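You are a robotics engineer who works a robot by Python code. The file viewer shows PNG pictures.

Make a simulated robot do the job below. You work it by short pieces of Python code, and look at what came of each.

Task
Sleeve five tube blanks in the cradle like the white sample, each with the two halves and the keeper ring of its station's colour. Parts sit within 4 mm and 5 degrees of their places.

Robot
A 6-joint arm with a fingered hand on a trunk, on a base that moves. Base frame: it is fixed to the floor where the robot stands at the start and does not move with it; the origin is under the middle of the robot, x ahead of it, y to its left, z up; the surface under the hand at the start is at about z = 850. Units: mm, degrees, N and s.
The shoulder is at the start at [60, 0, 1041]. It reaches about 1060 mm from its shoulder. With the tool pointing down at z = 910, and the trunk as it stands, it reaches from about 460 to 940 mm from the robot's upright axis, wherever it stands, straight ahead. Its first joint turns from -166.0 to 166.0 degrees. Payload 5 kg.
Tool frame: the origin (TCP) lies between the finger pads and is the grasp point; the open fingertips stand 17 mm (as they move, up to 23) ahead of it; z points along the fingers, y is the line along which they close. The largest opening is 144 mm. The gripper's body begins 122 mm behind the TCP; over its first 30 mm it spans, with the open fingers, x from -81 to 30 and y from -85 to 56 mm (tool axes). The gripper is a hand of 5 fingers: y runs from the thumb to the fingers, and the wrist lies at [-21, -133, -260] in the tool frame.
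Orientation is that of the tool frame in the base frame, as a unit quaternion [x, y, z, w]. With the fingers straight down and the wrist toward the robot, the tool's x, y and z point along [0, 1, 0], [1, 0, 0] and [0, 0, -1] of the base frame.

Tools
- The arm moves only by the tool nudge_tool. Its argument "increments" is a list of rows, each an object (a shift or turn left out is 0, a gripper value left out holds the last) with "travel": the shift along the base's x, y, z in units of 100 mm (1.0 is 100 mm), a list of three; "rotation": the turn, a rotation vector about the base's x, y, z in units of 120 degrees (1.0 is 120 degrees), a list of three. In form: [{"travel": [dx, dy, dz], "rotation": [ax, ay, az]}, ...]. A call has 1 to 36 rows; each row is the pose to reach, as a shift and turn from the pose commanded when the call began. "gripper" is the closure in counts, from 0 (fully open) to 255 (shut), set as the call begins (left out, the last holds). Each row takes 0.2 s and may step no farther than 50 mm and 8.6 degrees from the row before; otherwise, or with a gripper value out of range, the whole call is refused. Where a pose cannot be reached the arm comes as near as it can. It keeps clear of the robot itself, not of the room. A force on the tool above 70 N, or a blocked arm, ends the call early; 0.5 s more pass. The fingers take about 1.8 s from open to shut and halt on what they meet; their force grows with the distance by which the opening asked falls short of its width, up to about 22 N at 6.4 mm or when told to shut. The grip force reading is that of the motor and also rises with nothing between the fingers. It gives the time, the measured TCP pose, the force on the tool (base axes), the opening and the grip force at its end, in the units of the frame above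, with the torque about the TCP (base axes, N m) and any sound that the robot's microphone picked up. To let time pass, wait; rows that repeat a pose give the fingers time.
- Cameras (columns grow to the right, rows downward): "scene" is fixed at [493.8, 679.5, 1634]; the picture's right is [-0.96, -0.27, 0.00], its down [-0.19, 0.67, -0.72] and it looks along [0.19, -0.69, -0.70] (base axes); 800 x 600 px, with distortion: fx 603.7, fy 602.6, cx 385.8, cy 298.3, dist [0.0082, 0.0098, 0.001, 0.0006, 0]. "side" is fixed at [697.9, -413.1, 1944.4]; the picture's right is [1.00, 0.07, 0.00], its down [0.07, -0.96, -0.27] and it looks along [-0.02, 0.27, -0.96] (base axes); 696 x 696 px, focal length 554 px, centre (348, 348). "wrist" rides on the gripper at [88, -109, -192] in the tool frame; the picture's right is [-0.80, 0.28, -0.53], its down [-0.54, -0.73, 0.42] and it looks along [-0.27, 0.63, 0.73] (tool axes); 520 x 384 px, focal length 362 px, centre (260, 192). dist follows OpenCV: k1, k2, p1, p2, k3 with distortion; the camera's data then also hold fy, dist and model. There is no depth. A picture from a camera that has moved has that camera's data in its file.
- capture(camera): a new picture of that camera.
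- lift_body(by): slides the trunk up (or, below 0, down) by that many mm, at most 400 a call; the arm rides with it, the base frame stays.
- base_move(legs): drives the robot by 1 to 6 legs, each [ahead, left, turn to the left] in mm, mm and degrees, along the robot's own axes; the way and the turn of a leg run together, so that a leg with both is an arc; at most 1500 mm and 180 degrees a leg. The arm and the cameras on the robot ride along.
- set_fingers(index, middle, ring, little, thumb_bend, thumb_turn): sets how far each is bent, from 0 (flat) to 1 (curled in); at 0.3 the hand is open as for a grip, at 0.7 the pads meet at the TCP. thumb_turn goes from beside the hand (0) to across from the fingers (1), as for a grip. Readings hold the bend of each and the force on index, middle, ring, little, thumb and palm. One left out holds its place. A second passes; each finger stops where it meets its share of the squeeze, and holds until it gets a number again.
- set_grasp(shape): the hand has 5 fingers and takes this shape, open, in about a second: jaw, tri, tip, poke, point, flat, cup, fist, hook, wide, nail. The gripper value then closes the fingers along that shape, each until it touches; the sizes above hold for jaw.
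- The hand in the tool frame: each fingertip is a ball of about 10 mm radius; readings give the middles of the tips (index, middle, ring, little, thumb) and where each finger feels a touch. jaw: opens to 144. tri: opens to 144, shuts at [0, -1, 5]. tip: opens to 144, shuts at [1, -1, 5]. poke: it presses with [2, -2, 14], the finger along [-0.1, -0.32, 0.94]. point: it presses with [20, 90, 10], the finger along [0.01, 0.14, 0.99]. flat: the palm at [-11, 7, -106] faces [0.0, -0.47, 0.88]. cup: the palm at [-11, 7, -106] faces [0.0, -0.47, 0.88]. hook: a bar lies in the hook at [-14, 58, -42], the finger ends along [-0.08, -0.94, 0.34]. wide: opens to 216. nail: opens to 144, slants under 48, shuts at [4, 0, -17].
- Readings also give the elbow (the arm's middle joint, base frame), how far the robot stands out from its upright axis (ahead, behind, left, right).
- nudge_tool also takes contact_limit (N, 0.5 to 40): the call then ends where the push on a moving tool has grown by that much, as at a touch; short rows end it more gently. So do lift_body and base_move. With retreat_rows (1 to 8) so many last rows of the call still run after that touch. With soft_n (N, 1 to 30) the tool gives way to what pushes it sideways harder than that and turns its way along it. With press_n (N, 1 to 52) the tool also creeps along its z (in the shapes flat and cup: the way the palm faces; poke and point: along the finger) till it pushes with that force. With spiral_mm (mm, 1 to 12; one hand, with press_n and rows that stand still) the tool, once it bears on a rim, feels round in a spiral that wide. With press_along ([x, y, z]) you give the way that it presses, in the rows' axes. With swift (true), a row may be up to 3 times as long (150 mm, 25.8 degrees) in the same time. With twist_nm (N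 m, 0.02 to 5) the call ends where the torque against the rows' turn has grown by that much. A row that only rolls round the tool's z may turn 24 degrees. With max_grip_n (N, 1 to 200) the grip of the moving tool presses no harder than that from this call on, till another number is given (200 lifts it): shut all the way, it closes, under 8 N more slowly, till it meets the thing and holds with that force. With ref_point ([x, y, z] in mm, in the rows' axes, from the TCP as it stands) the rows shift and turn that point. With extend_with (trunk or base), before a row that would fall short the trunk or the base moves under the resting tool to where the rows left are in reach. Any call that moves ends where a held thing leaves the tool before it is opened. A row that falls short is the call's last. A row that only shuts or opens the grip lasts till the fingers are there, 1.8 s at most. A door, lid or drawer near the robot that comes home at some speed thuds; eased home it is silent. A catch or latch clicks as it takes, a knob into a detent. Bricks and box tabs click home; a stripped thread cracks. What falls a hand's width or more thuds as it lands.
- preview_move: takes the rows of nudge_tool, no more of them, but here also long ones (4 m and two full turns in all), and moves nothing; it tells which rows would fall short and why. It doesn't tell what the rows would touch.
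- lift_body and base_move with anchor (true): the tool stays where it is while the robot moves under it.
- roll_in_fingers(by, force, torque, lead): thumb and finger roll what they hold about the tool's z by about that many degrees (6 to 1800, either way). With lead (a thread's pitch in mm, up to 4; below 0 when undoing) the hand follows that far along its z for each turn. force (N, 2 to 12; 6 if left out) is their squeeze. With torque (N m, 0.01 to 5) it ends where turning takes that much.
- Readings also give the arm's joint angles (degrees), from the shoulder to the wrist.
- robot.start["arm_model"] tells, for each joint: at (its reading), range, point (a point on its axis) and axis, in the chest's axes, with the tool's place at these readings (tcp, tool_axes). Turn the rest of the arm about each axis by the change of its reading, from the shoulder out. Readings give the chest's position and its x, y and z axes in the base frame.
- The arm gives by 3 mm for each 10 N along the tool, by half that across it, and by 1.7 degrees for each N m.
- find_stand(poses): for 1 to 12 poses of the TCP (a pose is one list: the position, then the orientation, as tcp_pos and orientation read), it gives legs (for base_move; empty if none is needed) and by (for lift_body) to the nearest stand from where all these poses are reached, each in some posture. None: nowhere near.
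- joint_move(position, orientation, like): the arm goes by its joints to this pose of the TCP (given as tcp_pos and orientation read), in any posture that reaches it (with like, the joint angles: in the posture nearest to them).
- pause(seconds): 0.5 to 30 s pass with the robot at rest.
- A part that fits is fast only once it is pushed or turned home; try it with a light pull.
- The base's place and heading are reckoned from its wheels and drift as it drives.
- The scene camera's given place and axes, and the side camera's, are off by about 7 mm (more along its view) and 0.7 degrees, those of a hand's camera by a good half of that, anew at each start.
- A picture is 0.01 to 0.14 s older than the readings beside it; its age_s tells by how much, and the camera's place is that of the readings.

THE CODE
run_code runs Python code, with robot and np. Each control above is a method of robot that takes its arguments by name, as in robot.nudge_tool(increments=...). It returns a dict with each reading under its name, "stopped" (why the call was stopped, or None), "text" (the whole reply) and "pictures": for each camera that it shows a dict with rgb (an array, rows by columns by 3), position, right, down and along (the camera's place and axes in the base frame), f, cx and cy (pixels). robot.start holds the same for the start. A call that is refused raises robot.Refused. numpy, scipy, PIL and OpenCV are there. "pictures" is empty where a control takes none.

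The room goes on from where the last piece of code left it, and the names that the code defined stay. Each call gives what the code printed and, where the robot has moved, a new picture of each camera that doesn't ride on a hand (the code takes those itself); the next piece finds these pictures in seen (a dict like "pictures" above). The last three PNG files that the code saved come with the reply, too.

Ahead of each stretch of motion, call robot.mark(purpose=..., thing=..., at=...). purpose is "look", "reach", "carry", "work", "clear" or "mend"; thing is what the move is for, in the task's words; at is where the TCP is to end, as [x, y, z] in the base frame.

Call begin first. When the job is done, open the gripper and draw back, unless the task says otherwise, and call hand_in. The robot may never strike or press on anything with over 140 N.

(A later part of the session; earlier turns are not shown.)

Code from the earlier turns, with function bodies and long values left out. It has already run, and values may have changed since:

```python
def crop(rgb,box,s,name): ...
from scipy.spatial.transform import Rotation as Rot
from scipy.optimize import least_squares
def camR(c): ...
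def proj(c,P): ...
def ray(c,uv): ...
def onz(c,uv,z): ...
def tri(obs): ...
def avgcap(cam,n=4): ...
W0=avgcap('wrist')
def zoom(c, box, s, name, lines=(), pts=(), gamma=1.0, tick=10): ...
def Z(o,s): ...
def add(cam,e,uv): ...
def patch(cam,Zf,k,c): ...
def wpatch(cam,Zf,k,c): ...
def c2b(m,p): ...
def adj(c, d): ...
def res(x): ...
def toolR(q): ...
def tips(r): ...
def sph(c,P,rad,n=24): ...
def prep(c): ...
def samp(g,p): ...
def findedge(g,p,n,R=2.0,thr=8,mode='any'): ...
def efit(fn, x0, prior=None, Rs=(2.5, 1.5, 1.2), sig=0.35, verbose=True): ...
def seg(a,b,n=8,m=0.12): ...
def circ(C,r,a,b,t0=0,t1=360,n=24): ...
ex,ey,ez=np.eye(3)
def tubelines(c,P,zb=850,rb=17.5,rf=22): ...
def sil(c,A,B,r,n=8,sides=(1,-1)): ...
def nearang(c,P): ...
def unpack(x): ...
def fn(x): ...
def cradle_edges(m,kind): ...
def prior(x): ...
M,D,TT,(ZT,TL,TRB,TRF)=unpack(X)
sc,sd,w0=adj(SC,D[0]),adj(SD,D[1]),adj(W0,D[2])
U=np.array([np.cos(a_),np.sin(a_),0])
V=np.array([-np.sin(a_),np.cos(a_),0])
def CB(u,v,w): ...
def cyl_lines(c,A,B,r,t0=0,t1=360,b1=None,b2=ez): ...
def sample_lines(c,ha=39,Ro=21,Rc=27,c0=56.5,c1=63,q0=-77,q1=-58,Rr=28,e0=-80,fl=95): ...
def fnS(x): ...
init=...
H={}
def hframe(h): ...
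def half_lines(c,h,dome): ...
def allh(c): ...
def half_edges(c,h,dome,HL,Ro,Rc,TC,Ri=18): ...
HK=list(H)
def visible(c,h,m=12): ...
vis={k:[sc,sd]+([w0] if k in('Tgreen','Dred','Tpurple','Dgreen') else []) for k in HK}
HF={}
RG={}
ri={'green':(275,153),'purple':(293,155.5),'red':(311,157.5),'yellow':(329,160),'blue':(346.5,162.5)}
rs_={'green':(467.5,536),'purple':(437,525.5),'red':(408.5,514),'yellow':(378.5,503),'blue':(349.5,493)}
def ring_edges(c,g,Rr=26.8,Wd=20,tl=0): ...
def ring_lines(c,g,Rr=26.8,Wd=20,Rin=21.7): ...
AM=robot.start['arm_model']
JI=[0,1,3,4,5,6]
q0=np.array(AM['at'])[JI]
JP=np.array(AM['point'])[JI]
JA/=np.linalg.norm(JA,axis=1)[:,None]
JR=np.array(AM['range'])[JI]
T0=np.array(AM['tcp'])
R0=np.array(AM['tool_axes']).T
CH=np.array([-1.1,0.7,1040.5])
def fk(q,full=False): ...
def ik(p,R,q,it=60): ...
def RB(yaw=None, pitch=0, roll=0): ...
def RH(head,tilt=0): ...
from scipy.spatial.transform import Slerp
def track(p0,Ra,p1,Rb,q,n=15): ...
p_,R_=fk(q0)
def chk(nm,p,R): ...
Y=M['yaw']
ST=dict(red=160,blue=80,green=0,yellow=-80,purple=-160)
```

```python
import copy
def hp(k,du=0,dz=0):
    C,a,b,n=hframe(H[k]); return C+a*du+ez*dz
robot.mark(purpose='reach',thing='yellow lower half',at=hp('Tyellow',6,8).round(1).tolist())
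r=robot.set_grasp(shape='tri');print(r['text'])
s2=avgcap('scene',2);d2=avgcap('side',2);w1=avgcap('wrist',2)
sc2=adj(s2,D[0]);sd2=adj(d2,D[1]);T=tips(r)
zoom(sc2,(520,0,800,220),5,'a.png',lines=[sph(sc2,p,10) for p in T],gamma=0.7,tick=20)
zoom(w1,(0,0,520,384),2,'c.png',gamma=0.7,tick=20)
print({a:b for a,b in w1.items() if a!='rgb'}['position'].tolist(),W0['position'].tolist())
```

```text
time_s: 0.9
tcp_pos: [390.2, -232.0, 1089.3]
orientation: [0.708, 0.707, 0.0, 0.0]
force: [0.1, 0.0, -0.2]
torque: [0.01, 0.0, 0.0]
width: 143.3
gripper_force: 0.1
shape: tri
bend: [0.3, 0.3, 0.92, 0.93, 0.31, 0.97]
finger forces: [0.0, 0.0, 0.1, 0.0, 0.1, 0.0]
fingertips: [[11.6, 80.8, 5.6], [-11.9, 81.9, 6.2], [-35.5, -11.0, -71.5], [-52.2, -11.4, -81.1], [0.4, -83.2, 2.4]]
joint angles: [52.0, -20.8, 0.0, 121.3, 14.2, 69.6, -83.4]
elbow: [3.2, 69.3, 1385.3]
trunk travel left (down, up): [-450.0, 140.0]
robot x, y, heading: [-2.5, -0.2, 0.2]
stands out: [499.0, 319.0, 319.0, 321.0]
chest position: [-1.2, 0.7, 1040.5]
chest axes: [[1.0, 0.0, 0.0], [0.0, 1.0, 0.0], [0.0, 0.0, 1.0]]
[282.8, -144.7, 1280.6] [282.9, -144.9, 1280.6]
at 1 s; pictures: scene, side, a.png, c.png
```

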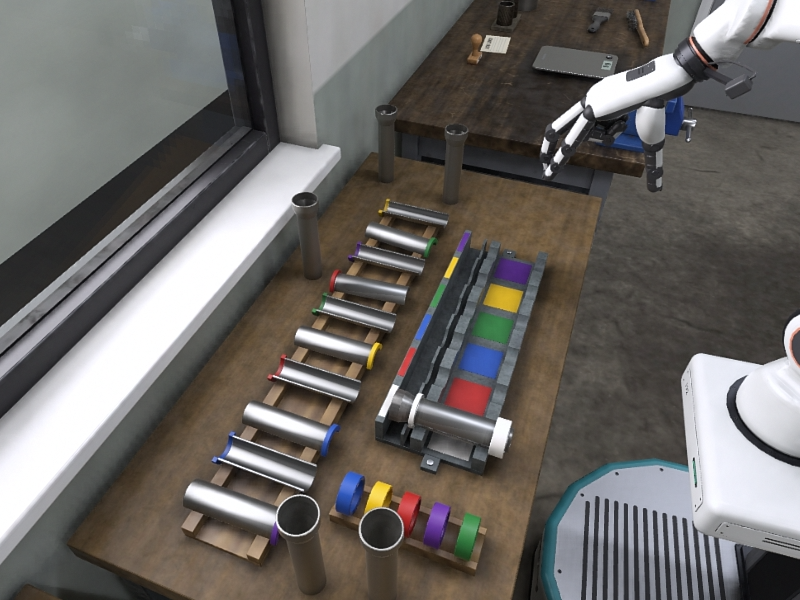

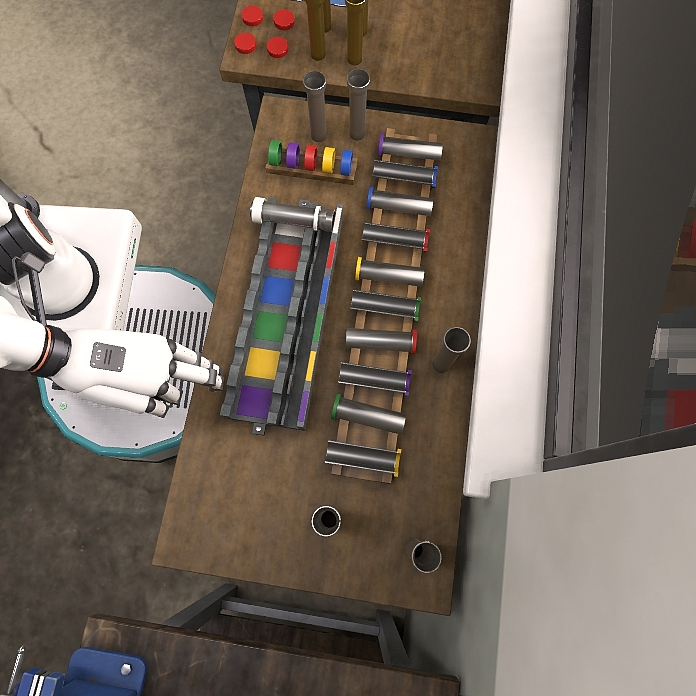

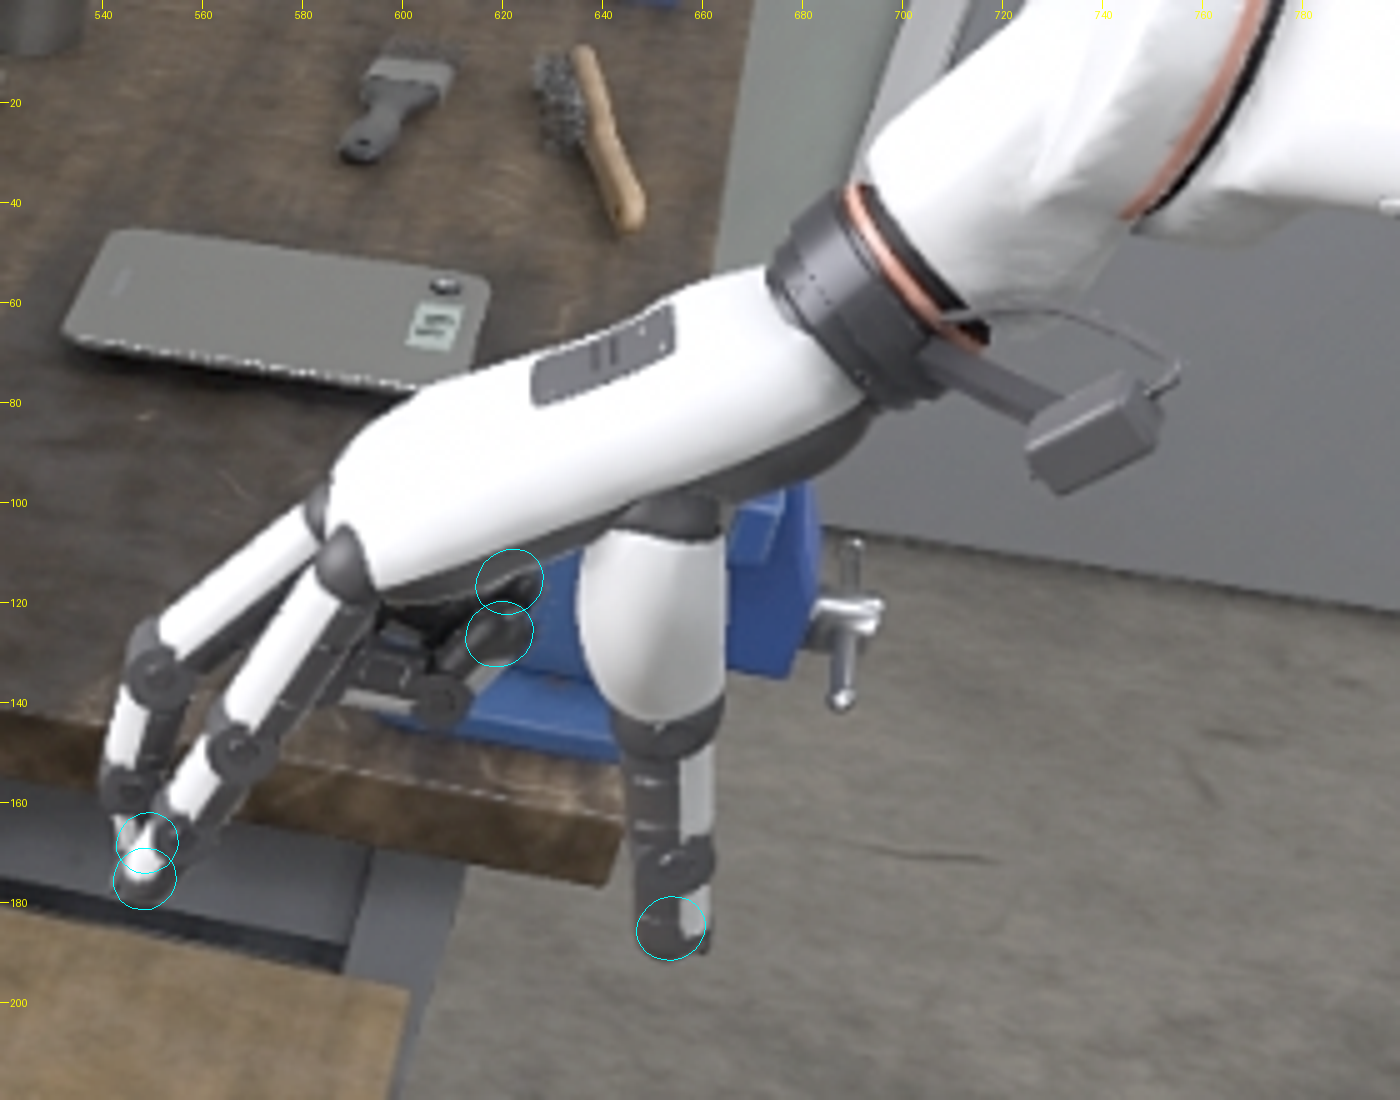

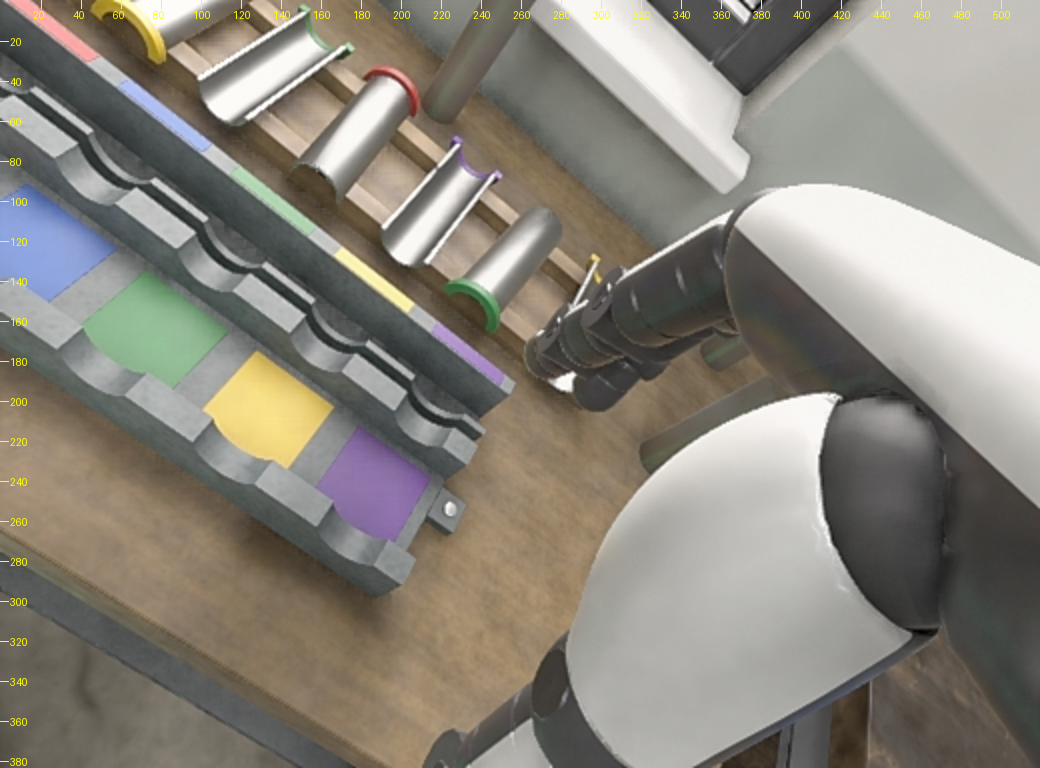

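```python
from scipy.spatial import cKDTree
def cylpts(A,B,r,t0=0,t1=360,b=None,n=None,st=3):
    A=np.array(A,float);B=np.array(B,float);L=np.linalg.norm(B-A);ax=(B-A)/L
    if b is None:
        b=np.cross(ez if abs(ax[2])<.9 else ex,ax);b/=np.linalg.norm(b);n=np.cross(ax,b)
    return np.vstack([circ(A+ax*s_,r,b,n,t0,t1,max(4,int(np.radians(t1-t0)*r/st))) for s_ in np.linspace(0,L,max(2,int(L/st)))])
def boxtop(u0,u1,v0,v1,z,st=4):
    uu,vv=np.meshgrid(np.linspace(u0,u1,max(2,int((u1-u0)/st))),np.linspace(v0,v1,max(2,int((v1-v0)/st))))
    P=c2b(M,np.c_[uu.ravel(),vv.ravel(),0*uu.ravel()]);P[:,2]=z;return P
def halfpts(h,dome):
    C,a,b,n=hframe(h);t=(0,180) if dome else(180,360)
    return np.vstack([cylpts(C-a*70,C+a*63,20.7,*t,b,n),cylpts(C+a*63,C+a*70,25.3,*t,b,n)])
def tubepts(A,ax):
    return np.vstack([cylpts(A,A+ax*147,17.6),cylpts(A+ax*147,A+ax*155,21),cylpts(A+ax*155,A+ax*174.5,23.5)])
def ringpts(C,ax): return cylpts(C-ax*10,C+ax*10,26.7)
ENV={}
def setenv(k,P):
    if P is None: ENV.pop(k,None)
    else: ENV[k]=cKDTree(P)
HA=37.3
def build_static():
    z0=M['oz']
    setenv('table',boxtop(-130,430,-490,585,850.6,10))
    P=[boxtop(96.5,109,-200,280,z0+41.7),boxtop(-55,109,-200,280,z0)]
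    for k in range(-3,4):
        for a,b in((-55,-37),(37,55),(64.5,69.5)): P.append(boxtop(a,b,max(-200,k*80+19.5),min(280,k*80+60.5),z0+29.6,3))
    setenv('cradle',np.vstack(P))
    setenv('rack',np.vstack([boxtop(171,190,-280,502,873.5),boxtop(269,288,-280,502,873.5),boxtop(-82,120,362,372,872),boxtop(-82,120,408,418,872)]))
    W=[boxtop(412,480,-285,800,z,8) for z in(978,960,945)]+[boxtop(450,452,-900,800,z,20) for z in np.arange(850,1400,20)]
    setenv('wall',np.vstack(W))
    setenv('sample',np.vstack([cylpts(CB(-78,240,HA),CB(95,240,HA),20.7),cylpts(CB(56,240,HA),CB(95,240,HA),25),ringpts(CB(-65,240,HA),U)]))
build_static()
TP={k:np.r_[TT[i],ZT] for i,k in enumerate('ABCDE')}
for k in HK: setenv(k,halfpts(H[k],k[0]=='D'))
for k in TP: setenv('tube'+k,tubepts(TP[k],ez))
for k in RG: setenv('R'+k,ringpts(RG[k][:3],U))
def chain(P,Rr,n=4):
    o=[]
    for i in range(len(P)-1):
        for t in np.linspace(0,1,n,endpoint=False): o.append([*(np.array(P[i])*(1-t)+np.array(P[i+1])*t),Rr[i]*(1-t)+Rr[i+1]*t])
    return o+[[*P[-1],Rr[-1]]]
def handsph(w,shape='tri'):
    y=w/2+10;f=w/144;zt=5+6*np.sin(np.pi*f)
    S=chain([(11.6 if shape=='tri' else 1,y,zt),(13,y+14-16*f,zt-20),(17,y+30-38*f,-45),(20,38,-95)],[10,10,11,13])
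    if shape=='tri': S+=chain([(-12,y,zt),(-12,y+18-10*f,zt-20),(-10,y+40-32*f,-45),(-5,45,-100)],[10,10,11,13])
    else: S+=chain([(-12,-5,-68),(-12,5,-48),(-10,35,-45),(-5,45,-100)],[10,10,11,13])
    S+=chain([(0,-y,zt-1),(0,-(y+12-12*f),zt-24),(2,-(y+32-35*f),-55),(5,-70,-110)],[10,12,18,24])
    S+=chain([(-36,-11,-71),(-38,3,-52),(-40,32,-50),(-38,40,-100)],[10,10,11,13])+chain([(-52,-11,-81),(-58,0,-62),(-64,25,-62),(-66,30,-105)],[10,10,11,14])
    for x in(-61,-35,-10,11): S+=chain([(x,32,-112),(x,-15,-140),(x*.6-8,-60,-168)],[21,21,22])
    S+=chain([(-21,-75,-183),(-21,-100,-215),(-21,-133,-260)],[38,42,55])+chain([(20,-95,-205),(92,-118,-202)],[12,28])
    return np.array(S)
def clearance(poses,w,skip=(),held=None,shape='tri',q=None,show=4):
    S=handsph(w,shape);best={};q=QN.copy() if q is None else q;emax=0;dq=0;Q=[]
    for i,(p,R) in enumerate(poses):
        qn,e=ik(p,R,q);emax=max(emax,e);dq=max(dq,np.abs(qn-q).max());q=qn;Q.append(q)
        P=fk(q,True)[2]
        A=np.vstack([np.c_[S[:,:3]@R.T+p,S[:,3]],chain([P[4],P[2],P[1]],[55,60,65],8)])
        for k,t in ENV.items():
            if k in skip: continue
            d=t.query(A[:,:3],distance_upper_bound=150)[0]-A[:,3];j=d.argmin()
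            if d[j]<best.get(k,(1e9,))[0]: best[k]=(round(float(d[j]),1),i,A[j,:3].round().tolist() if j>=len(S) else S[j,:3].round().tolist())
            if held is not None:
                d=t.query(held@R.T+p,distance_upper_bound=100)[0].min()
                if d<best.get('held-'+k,(1e9,))[0]: best['held-'+k]=(round(float(d),1),i)
    print(' rows',len(poses),'ik err',round(emax,1),'max dq',round(dq,1),'end q',q,'| near:',sorted(best.items(),key=lambda a:a[1][0])[:show])
    return q
def path(ways,start=None,T=0.4):
    # ways: list of (p,R,speed mm/s); smooth, flowing
    p,R=CMD if start is None else start
    ts=[0];Ps=[np.array(p,float)];Rs=[R]
    for w in ways:
        p1,R1,v=np.array(w[0],float),w[1],w[2]
        if R1 is None: R1=Rs[-1]
        ang=np.degrees(Rot.from_matrix(R1@Rs[-1].T).magnitude())
        ts.append(ts[-1]+max(np.linalg.norm(p1-Ps[-1])/v,ang/(w[3] if len(w)>3 else 40),0.02));Ps.append(p1);Rs.append(R1)
    n=int(np.ceil((ts[-1]+T)/0.2-0.3));ts=np.array(ts);sc_=max((n*0.2-T)/ts[-1],1.0) if n*0.2>T+0.01 else 1;ts=ts*sc_
    n=max(1,int(np.ceil((ts[-1]+T)/0.2-1e-6)))
    sl=Slerp(ts,Rot.from_matrix(Rs));Ps=np.array(Ps);out=[]
    for i in range(1,n+1):
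        tt=np.clip(i*0.2-np.linspace(0,T,15),0,ts[-1])
        out.append((np.array([np.interp(tt,ts,Ps[:,j]).mean() for j in range(3)]),sl(tt).mean().as_matrix()))
    out[-1]=(Ps[-1],Rs[-1]);return out
def mkrows(poses):
    return [dict(travel=((p-CMD[0])/100).tolist(),rotation=(np.degrees(Rot.from_matrix(R@CMD[1].T).as_rotvec())/120).tolist()) for p,R in poses]
def mpose(r): return np.array(r['tcp_pos'],float),toolR(r['orientation'])
def G(w): return int(round(255*(1-w/144)))
def brief(r):
    p,R=mpose(r)
    print(' t',r['time_s'],'tcp',p,'dev',p-CMD[0],'rot',np.degrees(Rot.from_matrix(R@CMD[1].T).as_rotvec()).round(2).tolist(),'F',r['force'],'Tq',r['torque'],'w',r['width'],'gf',r['gripper_force'],'ff',r['finger forces'],'stop',r['stopped'])
    print('   tips',[r['fingertips'][i] for i in(0,1,4)],'chest z',r['chest position'][2],[l for l in r['text'].split('\n') if any(s_ in l.lower() for s_ in('sound','short','touch','heard','sank','spiral'))])
def go(poses,quiet=False,**kw):
    global CMD,LAST,QN,CH
    for i in range(0,len(poses),36):
        ps=poses[i:i+36]
        r=robot.nudge_tool(increments=mkrows(ps),**kw);LAST=r
        QN=np.array(r['joint angles'])[JI];CH=np.array(r['chest position'],float)
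        CMD=ps[-1]
        if not quiet or r['stopped']: brief(r)
        if r['stopped']: CMD=mpose(r);break
    return r
LAST=r;QN=q0.copy()
CMD=(np.array([390.2,-232.0,1089.2]),np.array([[0,1,0],[1,0,0],[0,0,-1.]]))
g=hp('Tyellow',6,8)
ps=path([(g+[-60,30,170],RB(Y+15),220),(g+[0,0,75],RB(),160)])
clearance(ps,70); 
clearance(path([(g,RB(),80)],ps[-1]),56,q=ik(*ps[-1],track(*CMD,*ps[-1],QN)[0])[0])
print(robot.preview_move(increments=mkrows(ps))['text'])
```

```text
rows 16 ik err 0.0 max dq 18.6 end q [ 16.2  44.3  56.1 -64.   89.5  61.2] | near: [('tubeD', (30.6, 14, [-10.0, 69.0, -45.0])), ('Dgreen', (64.4, 15, [0.0, -45.0, 10.0])), ('Tyellow', (66.0, 15, [-12.0, 45.0, 11.0])), ('rack', (79.4, 15, [12.0, 45.0, 11.0]))]
 rows 7 ik err 0.0 max dq 1.9 end q [ 16.2  46.9  62.2 -62.5  80.8  70.2] | near: [('Tyellow', (7.4, 5, [-12.0, 38.0, 11.0])), ('Dgreen', (14.8, 6, [0.0, -40.0, 4.0])), ('rack', (15.1, 6, [12.0, 38.0, 11.0])), ('table', (25.0, 6, [12.0, 38.0, 11.0]))]
every row is in reach
fingertips at the last pose, as now bent (base frame): [[732.0, -408.0, 966.0], [708.0, -407.0, 965.0], [692.0, -312.0, 1042.0], [677.0, -309.0, 1053.0], [735.0, -243.0, 968.0]]
at 1 s; pictures: scene, side
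```

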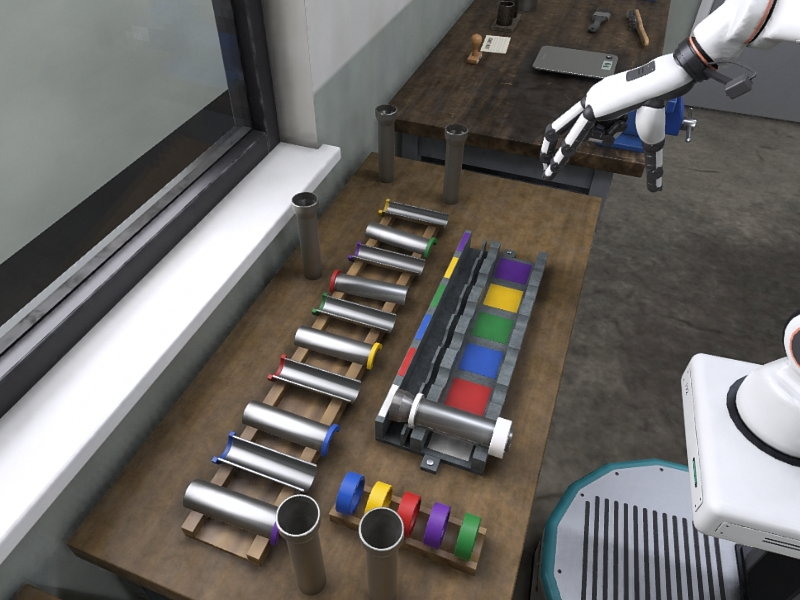

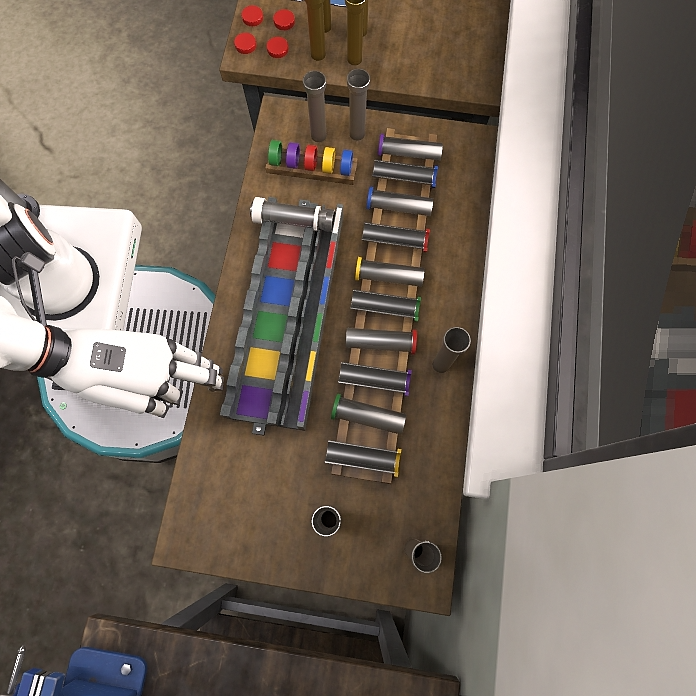

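```python
ps=path([(g+[-60,30,170],RB(Y+15),220,36),(g+[0,0,85],RB(),160),(g+[0,0,45],RB(),100)])
r=go(ps,gripper=G(56))
VIEWS=[]
def snap(n=2,keep=True):
    c=avgcap('wrist',n);c['tcp']=mpose(LAST);c['r']=LAST;prep(c);return c
wv=snap();VIEWS.append(wv)
wa=adj(wv,D[2])
zoom(wa,(0,0,520,384),2.5,'a.png',lines=allh(wa)+[sph(wa,p,10) for p in tips(r)],gamma=0.8,tick=20)
s2=adj(avgcap('scene',2),D[0]);zoom(s2,(340,20,560,260),5,'b.png',lines=[sph(s2,p,10) for p in tips(r)],gamma=.8,tick=20)
print(r['text'])
```

```text
t 6.0 tcp [ 727.3 -324.8  940.5] dev [ 1.2  0.9 -0.6] rot [-0.11, 0.01, -0.17] F [0.3, -0.5, -0.8] Tq [0.02, 0.02, 0.02] w 56.6 gf 0.1 ff [0.0, 0.0, 0.0, 0.0, 0.1, 0.0] stop None
   tips [[12.1, 37.4, 5.0], [-12.7, 37.5, 4.6], [0.4, -39.0, 3.8]] chest z 1040.7 []
time_s: 6.0
tcp_pos: [727.3, -324.8, 940.5]
orientation: [0.999, -0.047, 0.0, 0.001]
force: [0.3, -0.5, -0.8]
torque: [0.02, 0.02, 0.02]
width: 56.6
gripper_force: 0.1
shape: tri
bend: [0.55, 0.55, 0.95, 0.96, 0.54, 1.0]
finger forces: [0.0, 0.0, 0.0, 0.0, 0.1, 0.0]
fingertips: [[12.1, 37.4, 5.0], [-12.7, 37.5, 4.6], [-35.7, -9.9, -78.6], [-51.7, -11.9, -88.0], [0.4, -39.0, 3.8]]
joint angles: [16.0, 44.8, 0.0, 59.2, -63.5, 86.1, 65.3]
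elbow: [326.8, -77.7, 1263.7]
joints allow a turn about the tool's z of: [20.0, -140.0]
trunk travel left (down, up): [-450.0, 140.0]
robot x, y, heading: [-2.5, -0.2, 0.2]
stands out: [846.0, 319.0, 319.0, 413.0]
chest position: [0.5, -1.2, 1040.7]
chest axes: [[1.0, 0.0, -0.0016], [0.0, 1.0, 0.0003], [0.0016, -0.0003, 1.0]]
at 6 s; pictures: scene, side, a.png, b.png
```

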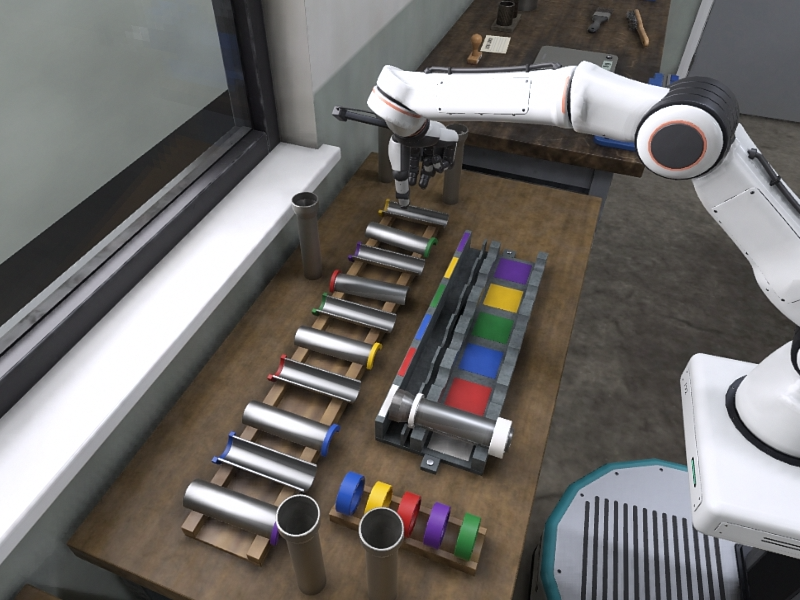

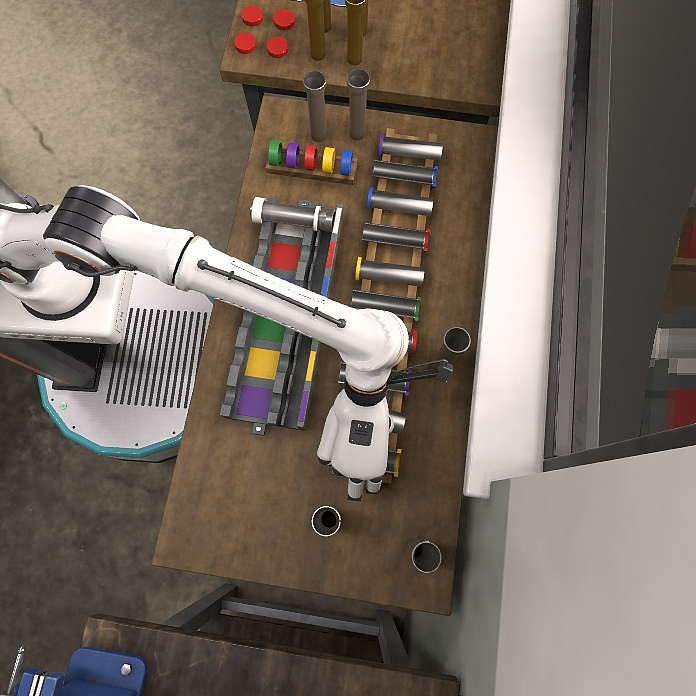

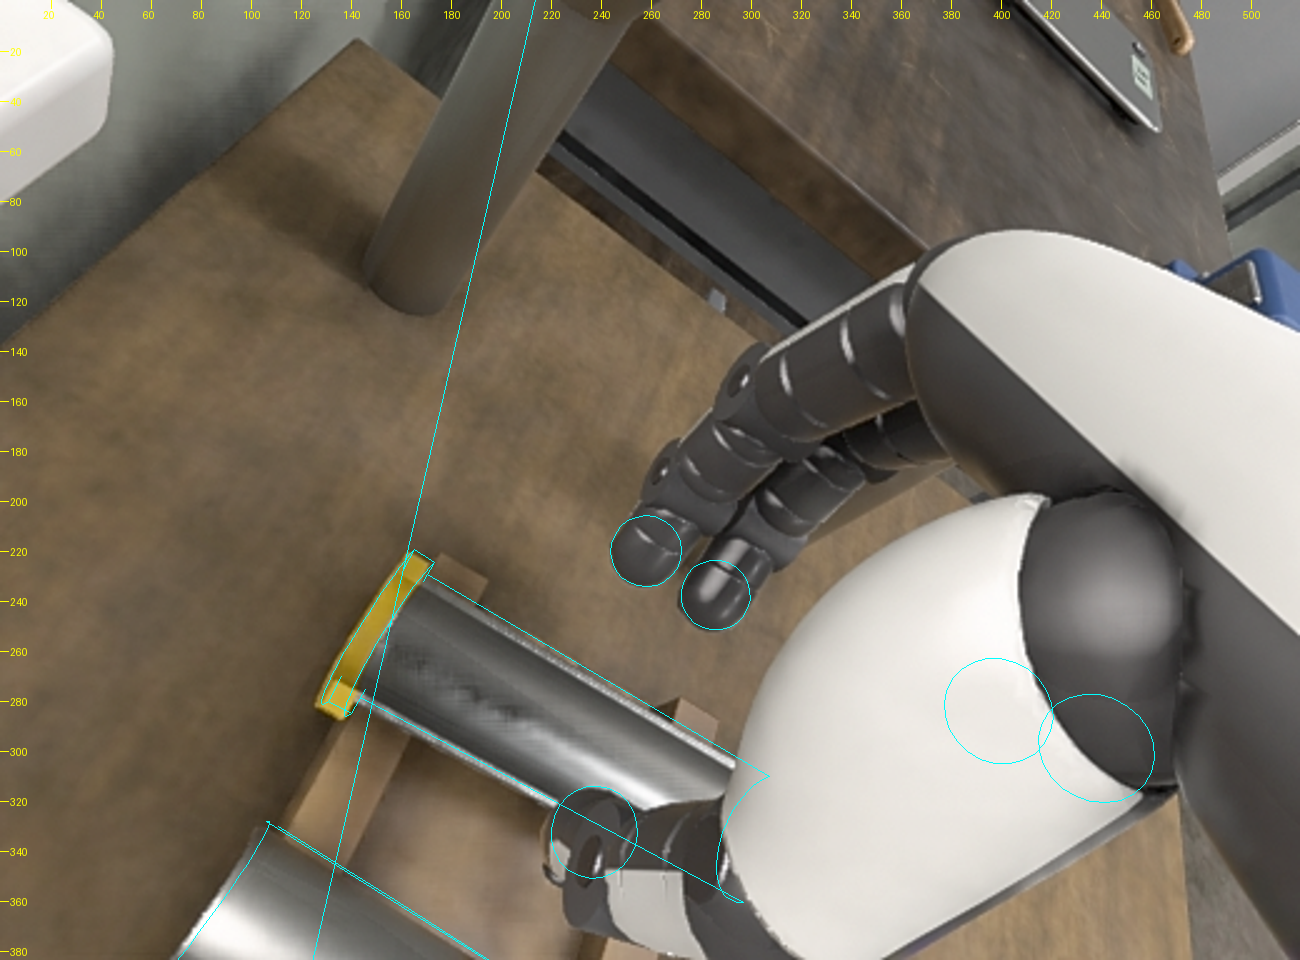

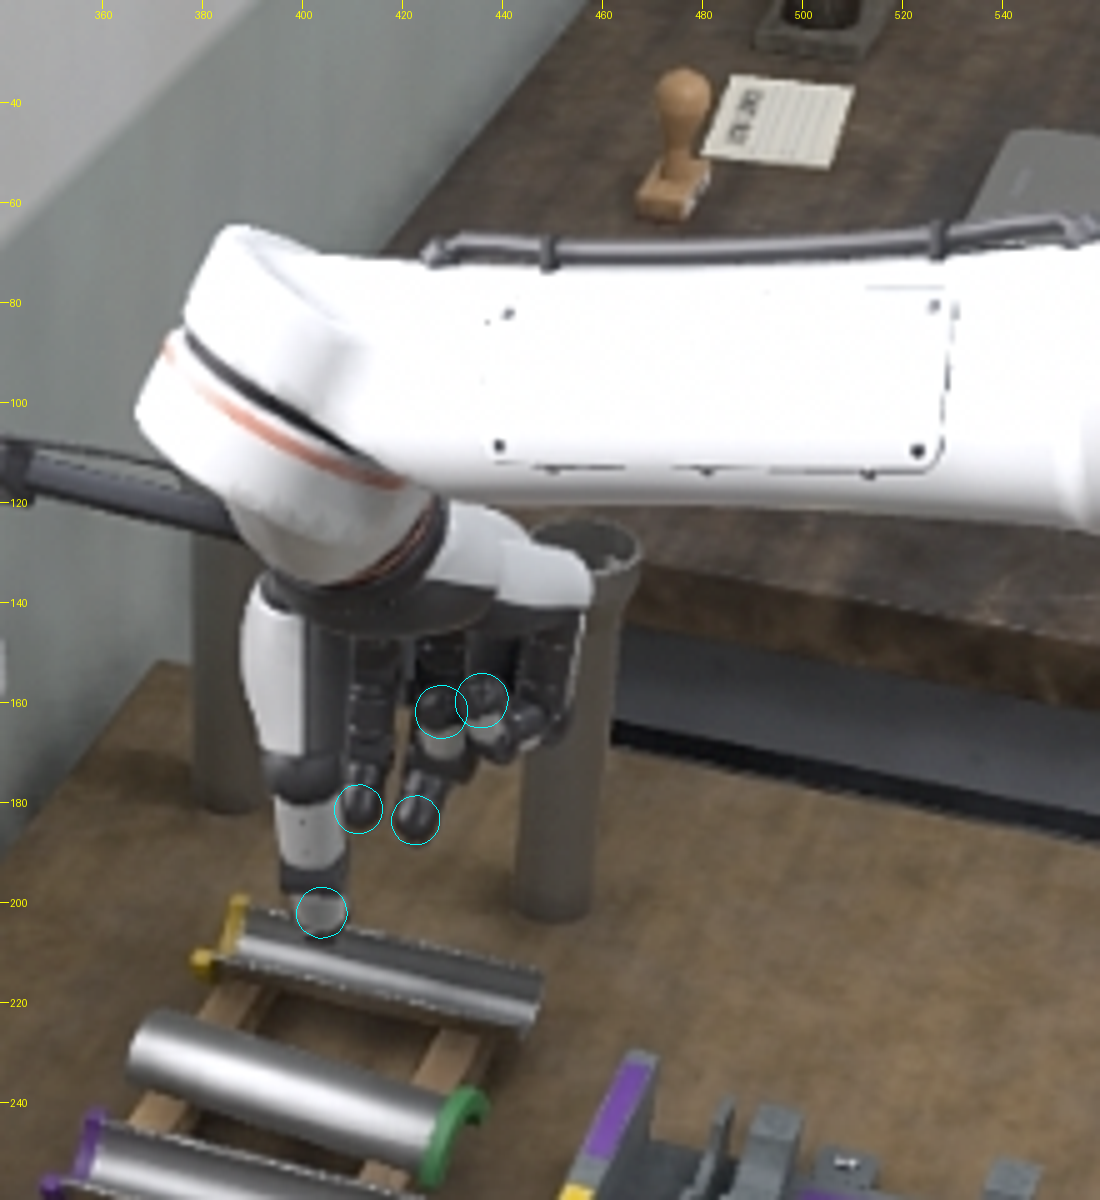

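```python
def trough_edges_w(c,h,umin=-70,Ri=18.2,Ro=20.7,Rc=25.2):
    C,a,b,n=hframe(h);e1=C+a*63;e2=C+a*70;out=[]
    for s_,um in((1,umin[0]),(-1,umin[1])):
        out.append((c,seg(C+a*um+s_*b*Ro,e1+s_*b*Ro,14,.03),'any'))
        out.append((c,seg(e1+s_*b*Rc,e2+s_*b*Rc,4,.2),'sat'))
        out.append((c,seg(e2+s_*b*Rc,e2+s_*b*Ri,4,.2),'sat'))
        out.append((c,seg(e1+s_*b*Rc,e1+s_*b*Ri,4,.2),'sat'))
    out+=[(c,circ(e2,Ri,b,n,215,340,12),'sat'),(c,circ(e1,Ri,b,n,215,340,12),'sat')]
    return out
h=H['Tyellow'].copy()
x,_=efit(lambda x:trough_edges_w(wa,[x[0],x[1],x[2],x[3],0,0],(0,-45)),h[:4],lambda x:np.array([(x[2]-888)/.3,(x[3]-Y)/.2]),Rs=(4,2,1.5))
print(x,x-h[:4])
zoom(wa,(110,200,310,340),6,'a.png',lines=[proj(wa,e[1]) for e in trough_edges_w(wa,[*x,0,0],(0,-45))],gamma=0.8)
```

```text
n 65 med px 0.28
[ 721.2 -325.8  887.8   -5.4] [ 1.1 -0.7 -0.3 -0.3]
at 6 s; pictures: a.png
```

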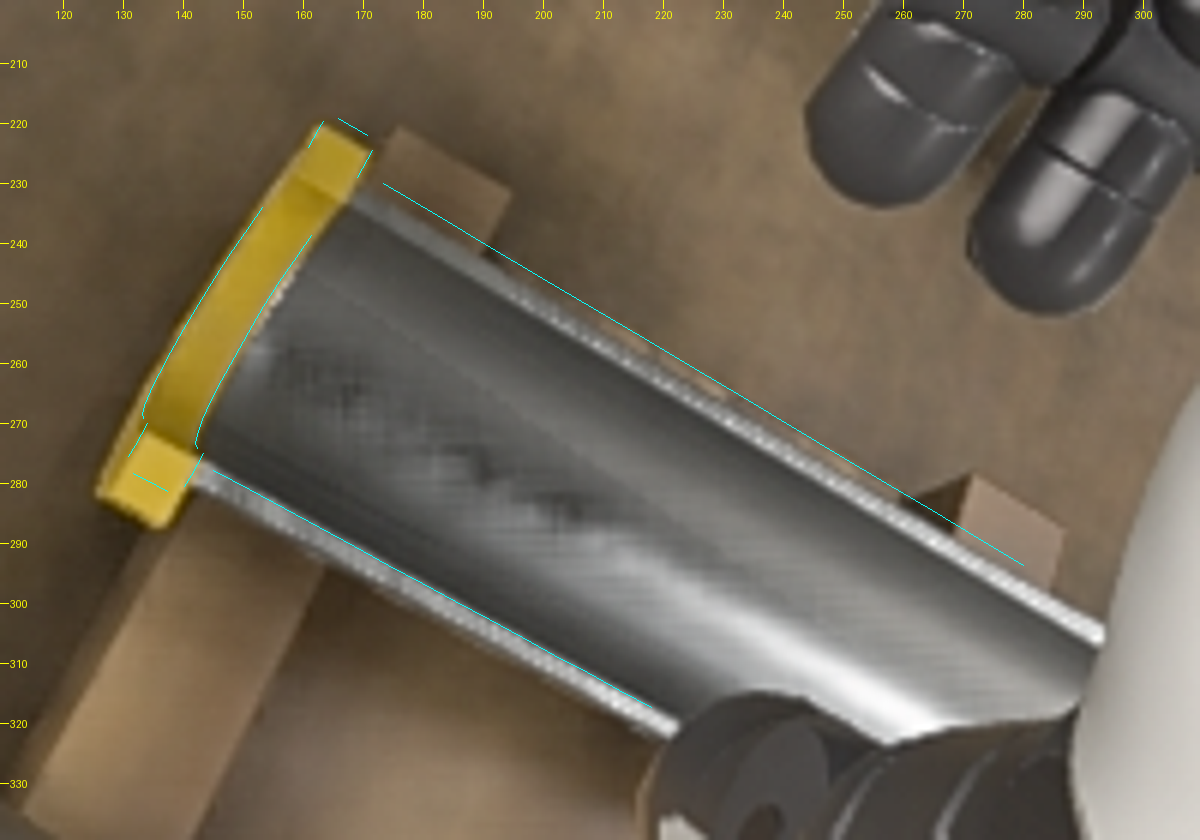

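```python
obs=[((70,1,'c'),(125.3,281.7)),((63,1,'c'),(136.3,287.8)),((70,-1,'c'),(162.7,220)),((63,-1,'c'),(171.5,225)),((70,1,'i'),(132.5,271.3)),((63,1,'i'),(143,277)),((70,-1,'i'),(158.3,227.7)),((63,-1,'i'),(167.3,232.8))]
def rs(x):
    C,a,b,n=hframe([x[0],x[1],888,Y,0,0]);r=[]
    for (u,s_,t),uv in obs: r+=list(proj(wa,C+a*(70 if u==70 else 70-x[4])+b*s_*(x[2] if t=='c' else x[3]))[0]-uv)
    return np.array(r)
s=least_squares(rs,[*h[:2],25.2,18.2,7]);print(s.x.round(2).tolist(),s.x[:2]-h[:2],s.fun.round(1))
def trough_edges_w(c,h,umin=(0,-45),Ri=17.9,Ro=20.6,Rc=25.0,TC=7.2):
    C,a,b,n=hframe(h);e1=C+a*(70-TC);e2=C+a*70;out=[]
    near=np.sign((c['position']-C)@b)
    for s_,um in((near,umin[0]),(-near,umin[1])):
        out.append((c,seg(C+a*um+s_*b*Ro,e1+s_*b*Ro,14,.03),'any'))
        out.append((c,seg(C+a*um+s_*b*Ri,e1+s_*b*Ri,14,.03),'any'))
        out.append((c,seg(e1+s_*b*Rc,e2+s_*b*Rc,5,.2),'any'))
    out.append((c,seg(e1+near*b*Rc,e1+near*b*Ro,3,.2),'any'));out.append((c,seg(e1-near*b*Rc,e1-near*b*Ro,3,.2),'any'))
    t=(215,330) if near>0 else(210,325)
    out+=[(c,circ(e1,Ri,b,n,*t,12),'sat')]
    return out
x,_=efit(lambda x:trough_edges_w(wa,[x[0],x[1],x[2],x[3],0,0],(0,-45),*x[4:]),[*s.x[:2],888,Y,17.9,20.6,25,7.2],lambda x:np.array([(x[2]-888)/.1,(x[3]-Y)/.5,(x[7]-7.2)/.01]),Rs=(1.2,1))
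print(x.round(2).tolist(),x[:4]-h[:4])
zoom(wa,(110,200,310,340),6,'a.png',lines=[proj(wa,e[1]) for e in trough_edges_w(wa,[*x[:4],0,0],(0,-45),*x[4:])],gamma=0.8)
```

```text
[722.07, -323.4, 26.29, 18.43, 7.77] [2.  1.7] [ 0.9  0.3  0.6 -0.2 -0.2 -0.7  0.1 -0.3 -0.2  0.3 -0.3  0.1 -0.6 -0.  -0.4  0.3]
n 87 med px 0.12
[721.41, -323.34, 888.0, -5.25, 18.13, 20.41, 26.09, 7.2] [ 1.3  1.8 -0.1 -0.1]
at 6 s; pictures: a.png
```

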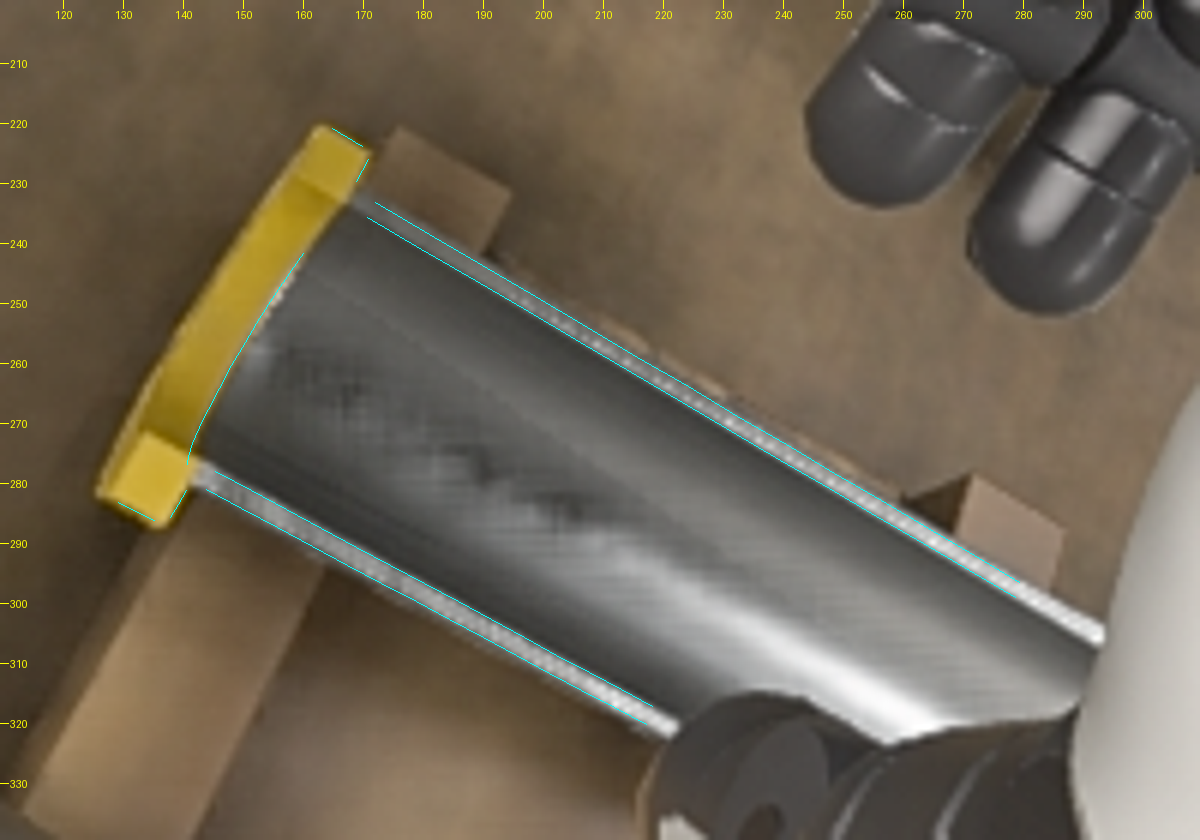

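```python
def dev():
    p,R=mpose(LAST); return p-CMD[0]
def hold(n=1,**kw): return go([CMD]*n,**kw)
C=np.array([721.7,-323.4,888])
g=C+6*U-0.8*V+[0,0,1.5]
r=go(path([(g-dev(),RB(),70)]))
r=hold(gripper=255,max_grip_n=12)
print(r['text'])
wv=snap();VIEWS.append(wv);wa=adj(wv,D[2])
zoom(wa,(60,120,400,384),3.5,'a.png',lines=half_lines(wa,[*C,Y,0,0],False)+[sph(wa,p,10) for p in tips(r)],gamma=0.8,tick=20)
```

```text
t 7.5 tcp [ 728.4 -325.6  889. ] dev [ 2.   0.  -1.1] rot [0.01, 0.11, -0.17] F [0.0, 0.4, -0.3] Tq [-0.02, 0.0, -0.03] w 56.6 gf 0.2 ff [0.0, 0.0, 0.1, 0.0, 0.0, 0.0] stop None
   tips [[12.1, 37.4, 5.0], [-12.7, 37.5, 4.6], [0.4, -39.0, 3.8]] chest z 1040.7 []
 t 8.8 tcp [ 728.2 -325.4  889.1] dev [ 1.8  0.2 -1. ] rot [0.01, 0.11, -0.17] F [0.9, 0.5, 0.1] Tq [-0.04, 0.02, 0.0] w 39.2 gf 11.8 ff [3.1, 3.7, 0.0, 0.0, 6.6, 0.1] stop None
   tips [[12.1, 28.8, 5.3], [-12.0, 29.4, 5.2], [0.9, -30.2, 3.5]] chest z 1040.6 ['touch: [[12.2, 21.1, 4.4], [-14.0, 21.2, 3.6], -, -, [0.5, -21.4, 2.8]]']
time_s: 8.8
tcp_pos: [728.2, -325.4, 889.1]
orientation: [0.999, -0.047, -0.001, 0.0]
force: [0.9, 0.5, 0.1]
mean force: [0.16, -0.23, -0.19]
torque: [-0.04, 0.02, 0.0]
width: 39.2
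gripper_force: 11.8
shape: tri
bend: [0.6, 0.6, 0.96, 0.98, 0.59, 1.0]
finger forces: [3.1, 3.7, 0.0, 0.0, 6.6, 0.1]
fingertips: [[12.1, 28.8, 5.3], [-12.0, 29.4, 5.2], [-35.7, -9.7, -81.1], [-51.2, -10.3, -91.2], [0.9, -30.2, 3.5]]
touch: [[12.2, 21.1, 4.4], [-14.0, 21.2, 3.6], -, -, [0.5, -21.4, 2.8]]
joint angles: [16.1, 47.0, 0.0, 62.7, -62.7, 80.5, 71.1]
elbow: [335.0, -78.6, 1252.1]
joints allow a turn about the tool's z of: [30.0, -60.0]
trunk travel left (down, up): [-450.0, 140.0]
robot x, y, heading: [-2.5, -0.2, 0.2]
stands out: [846.0, 319.0, 319.0, 407.0]
chest position: [0.7, -1.3, 1040.6]
chest axes: [[1.0, 0.0, -0.0017], [0.0, 1.0, 0.0003], [0.0017, -0.0003, 1.0]]
at 9 s; pictures: scene, side, a.png
```

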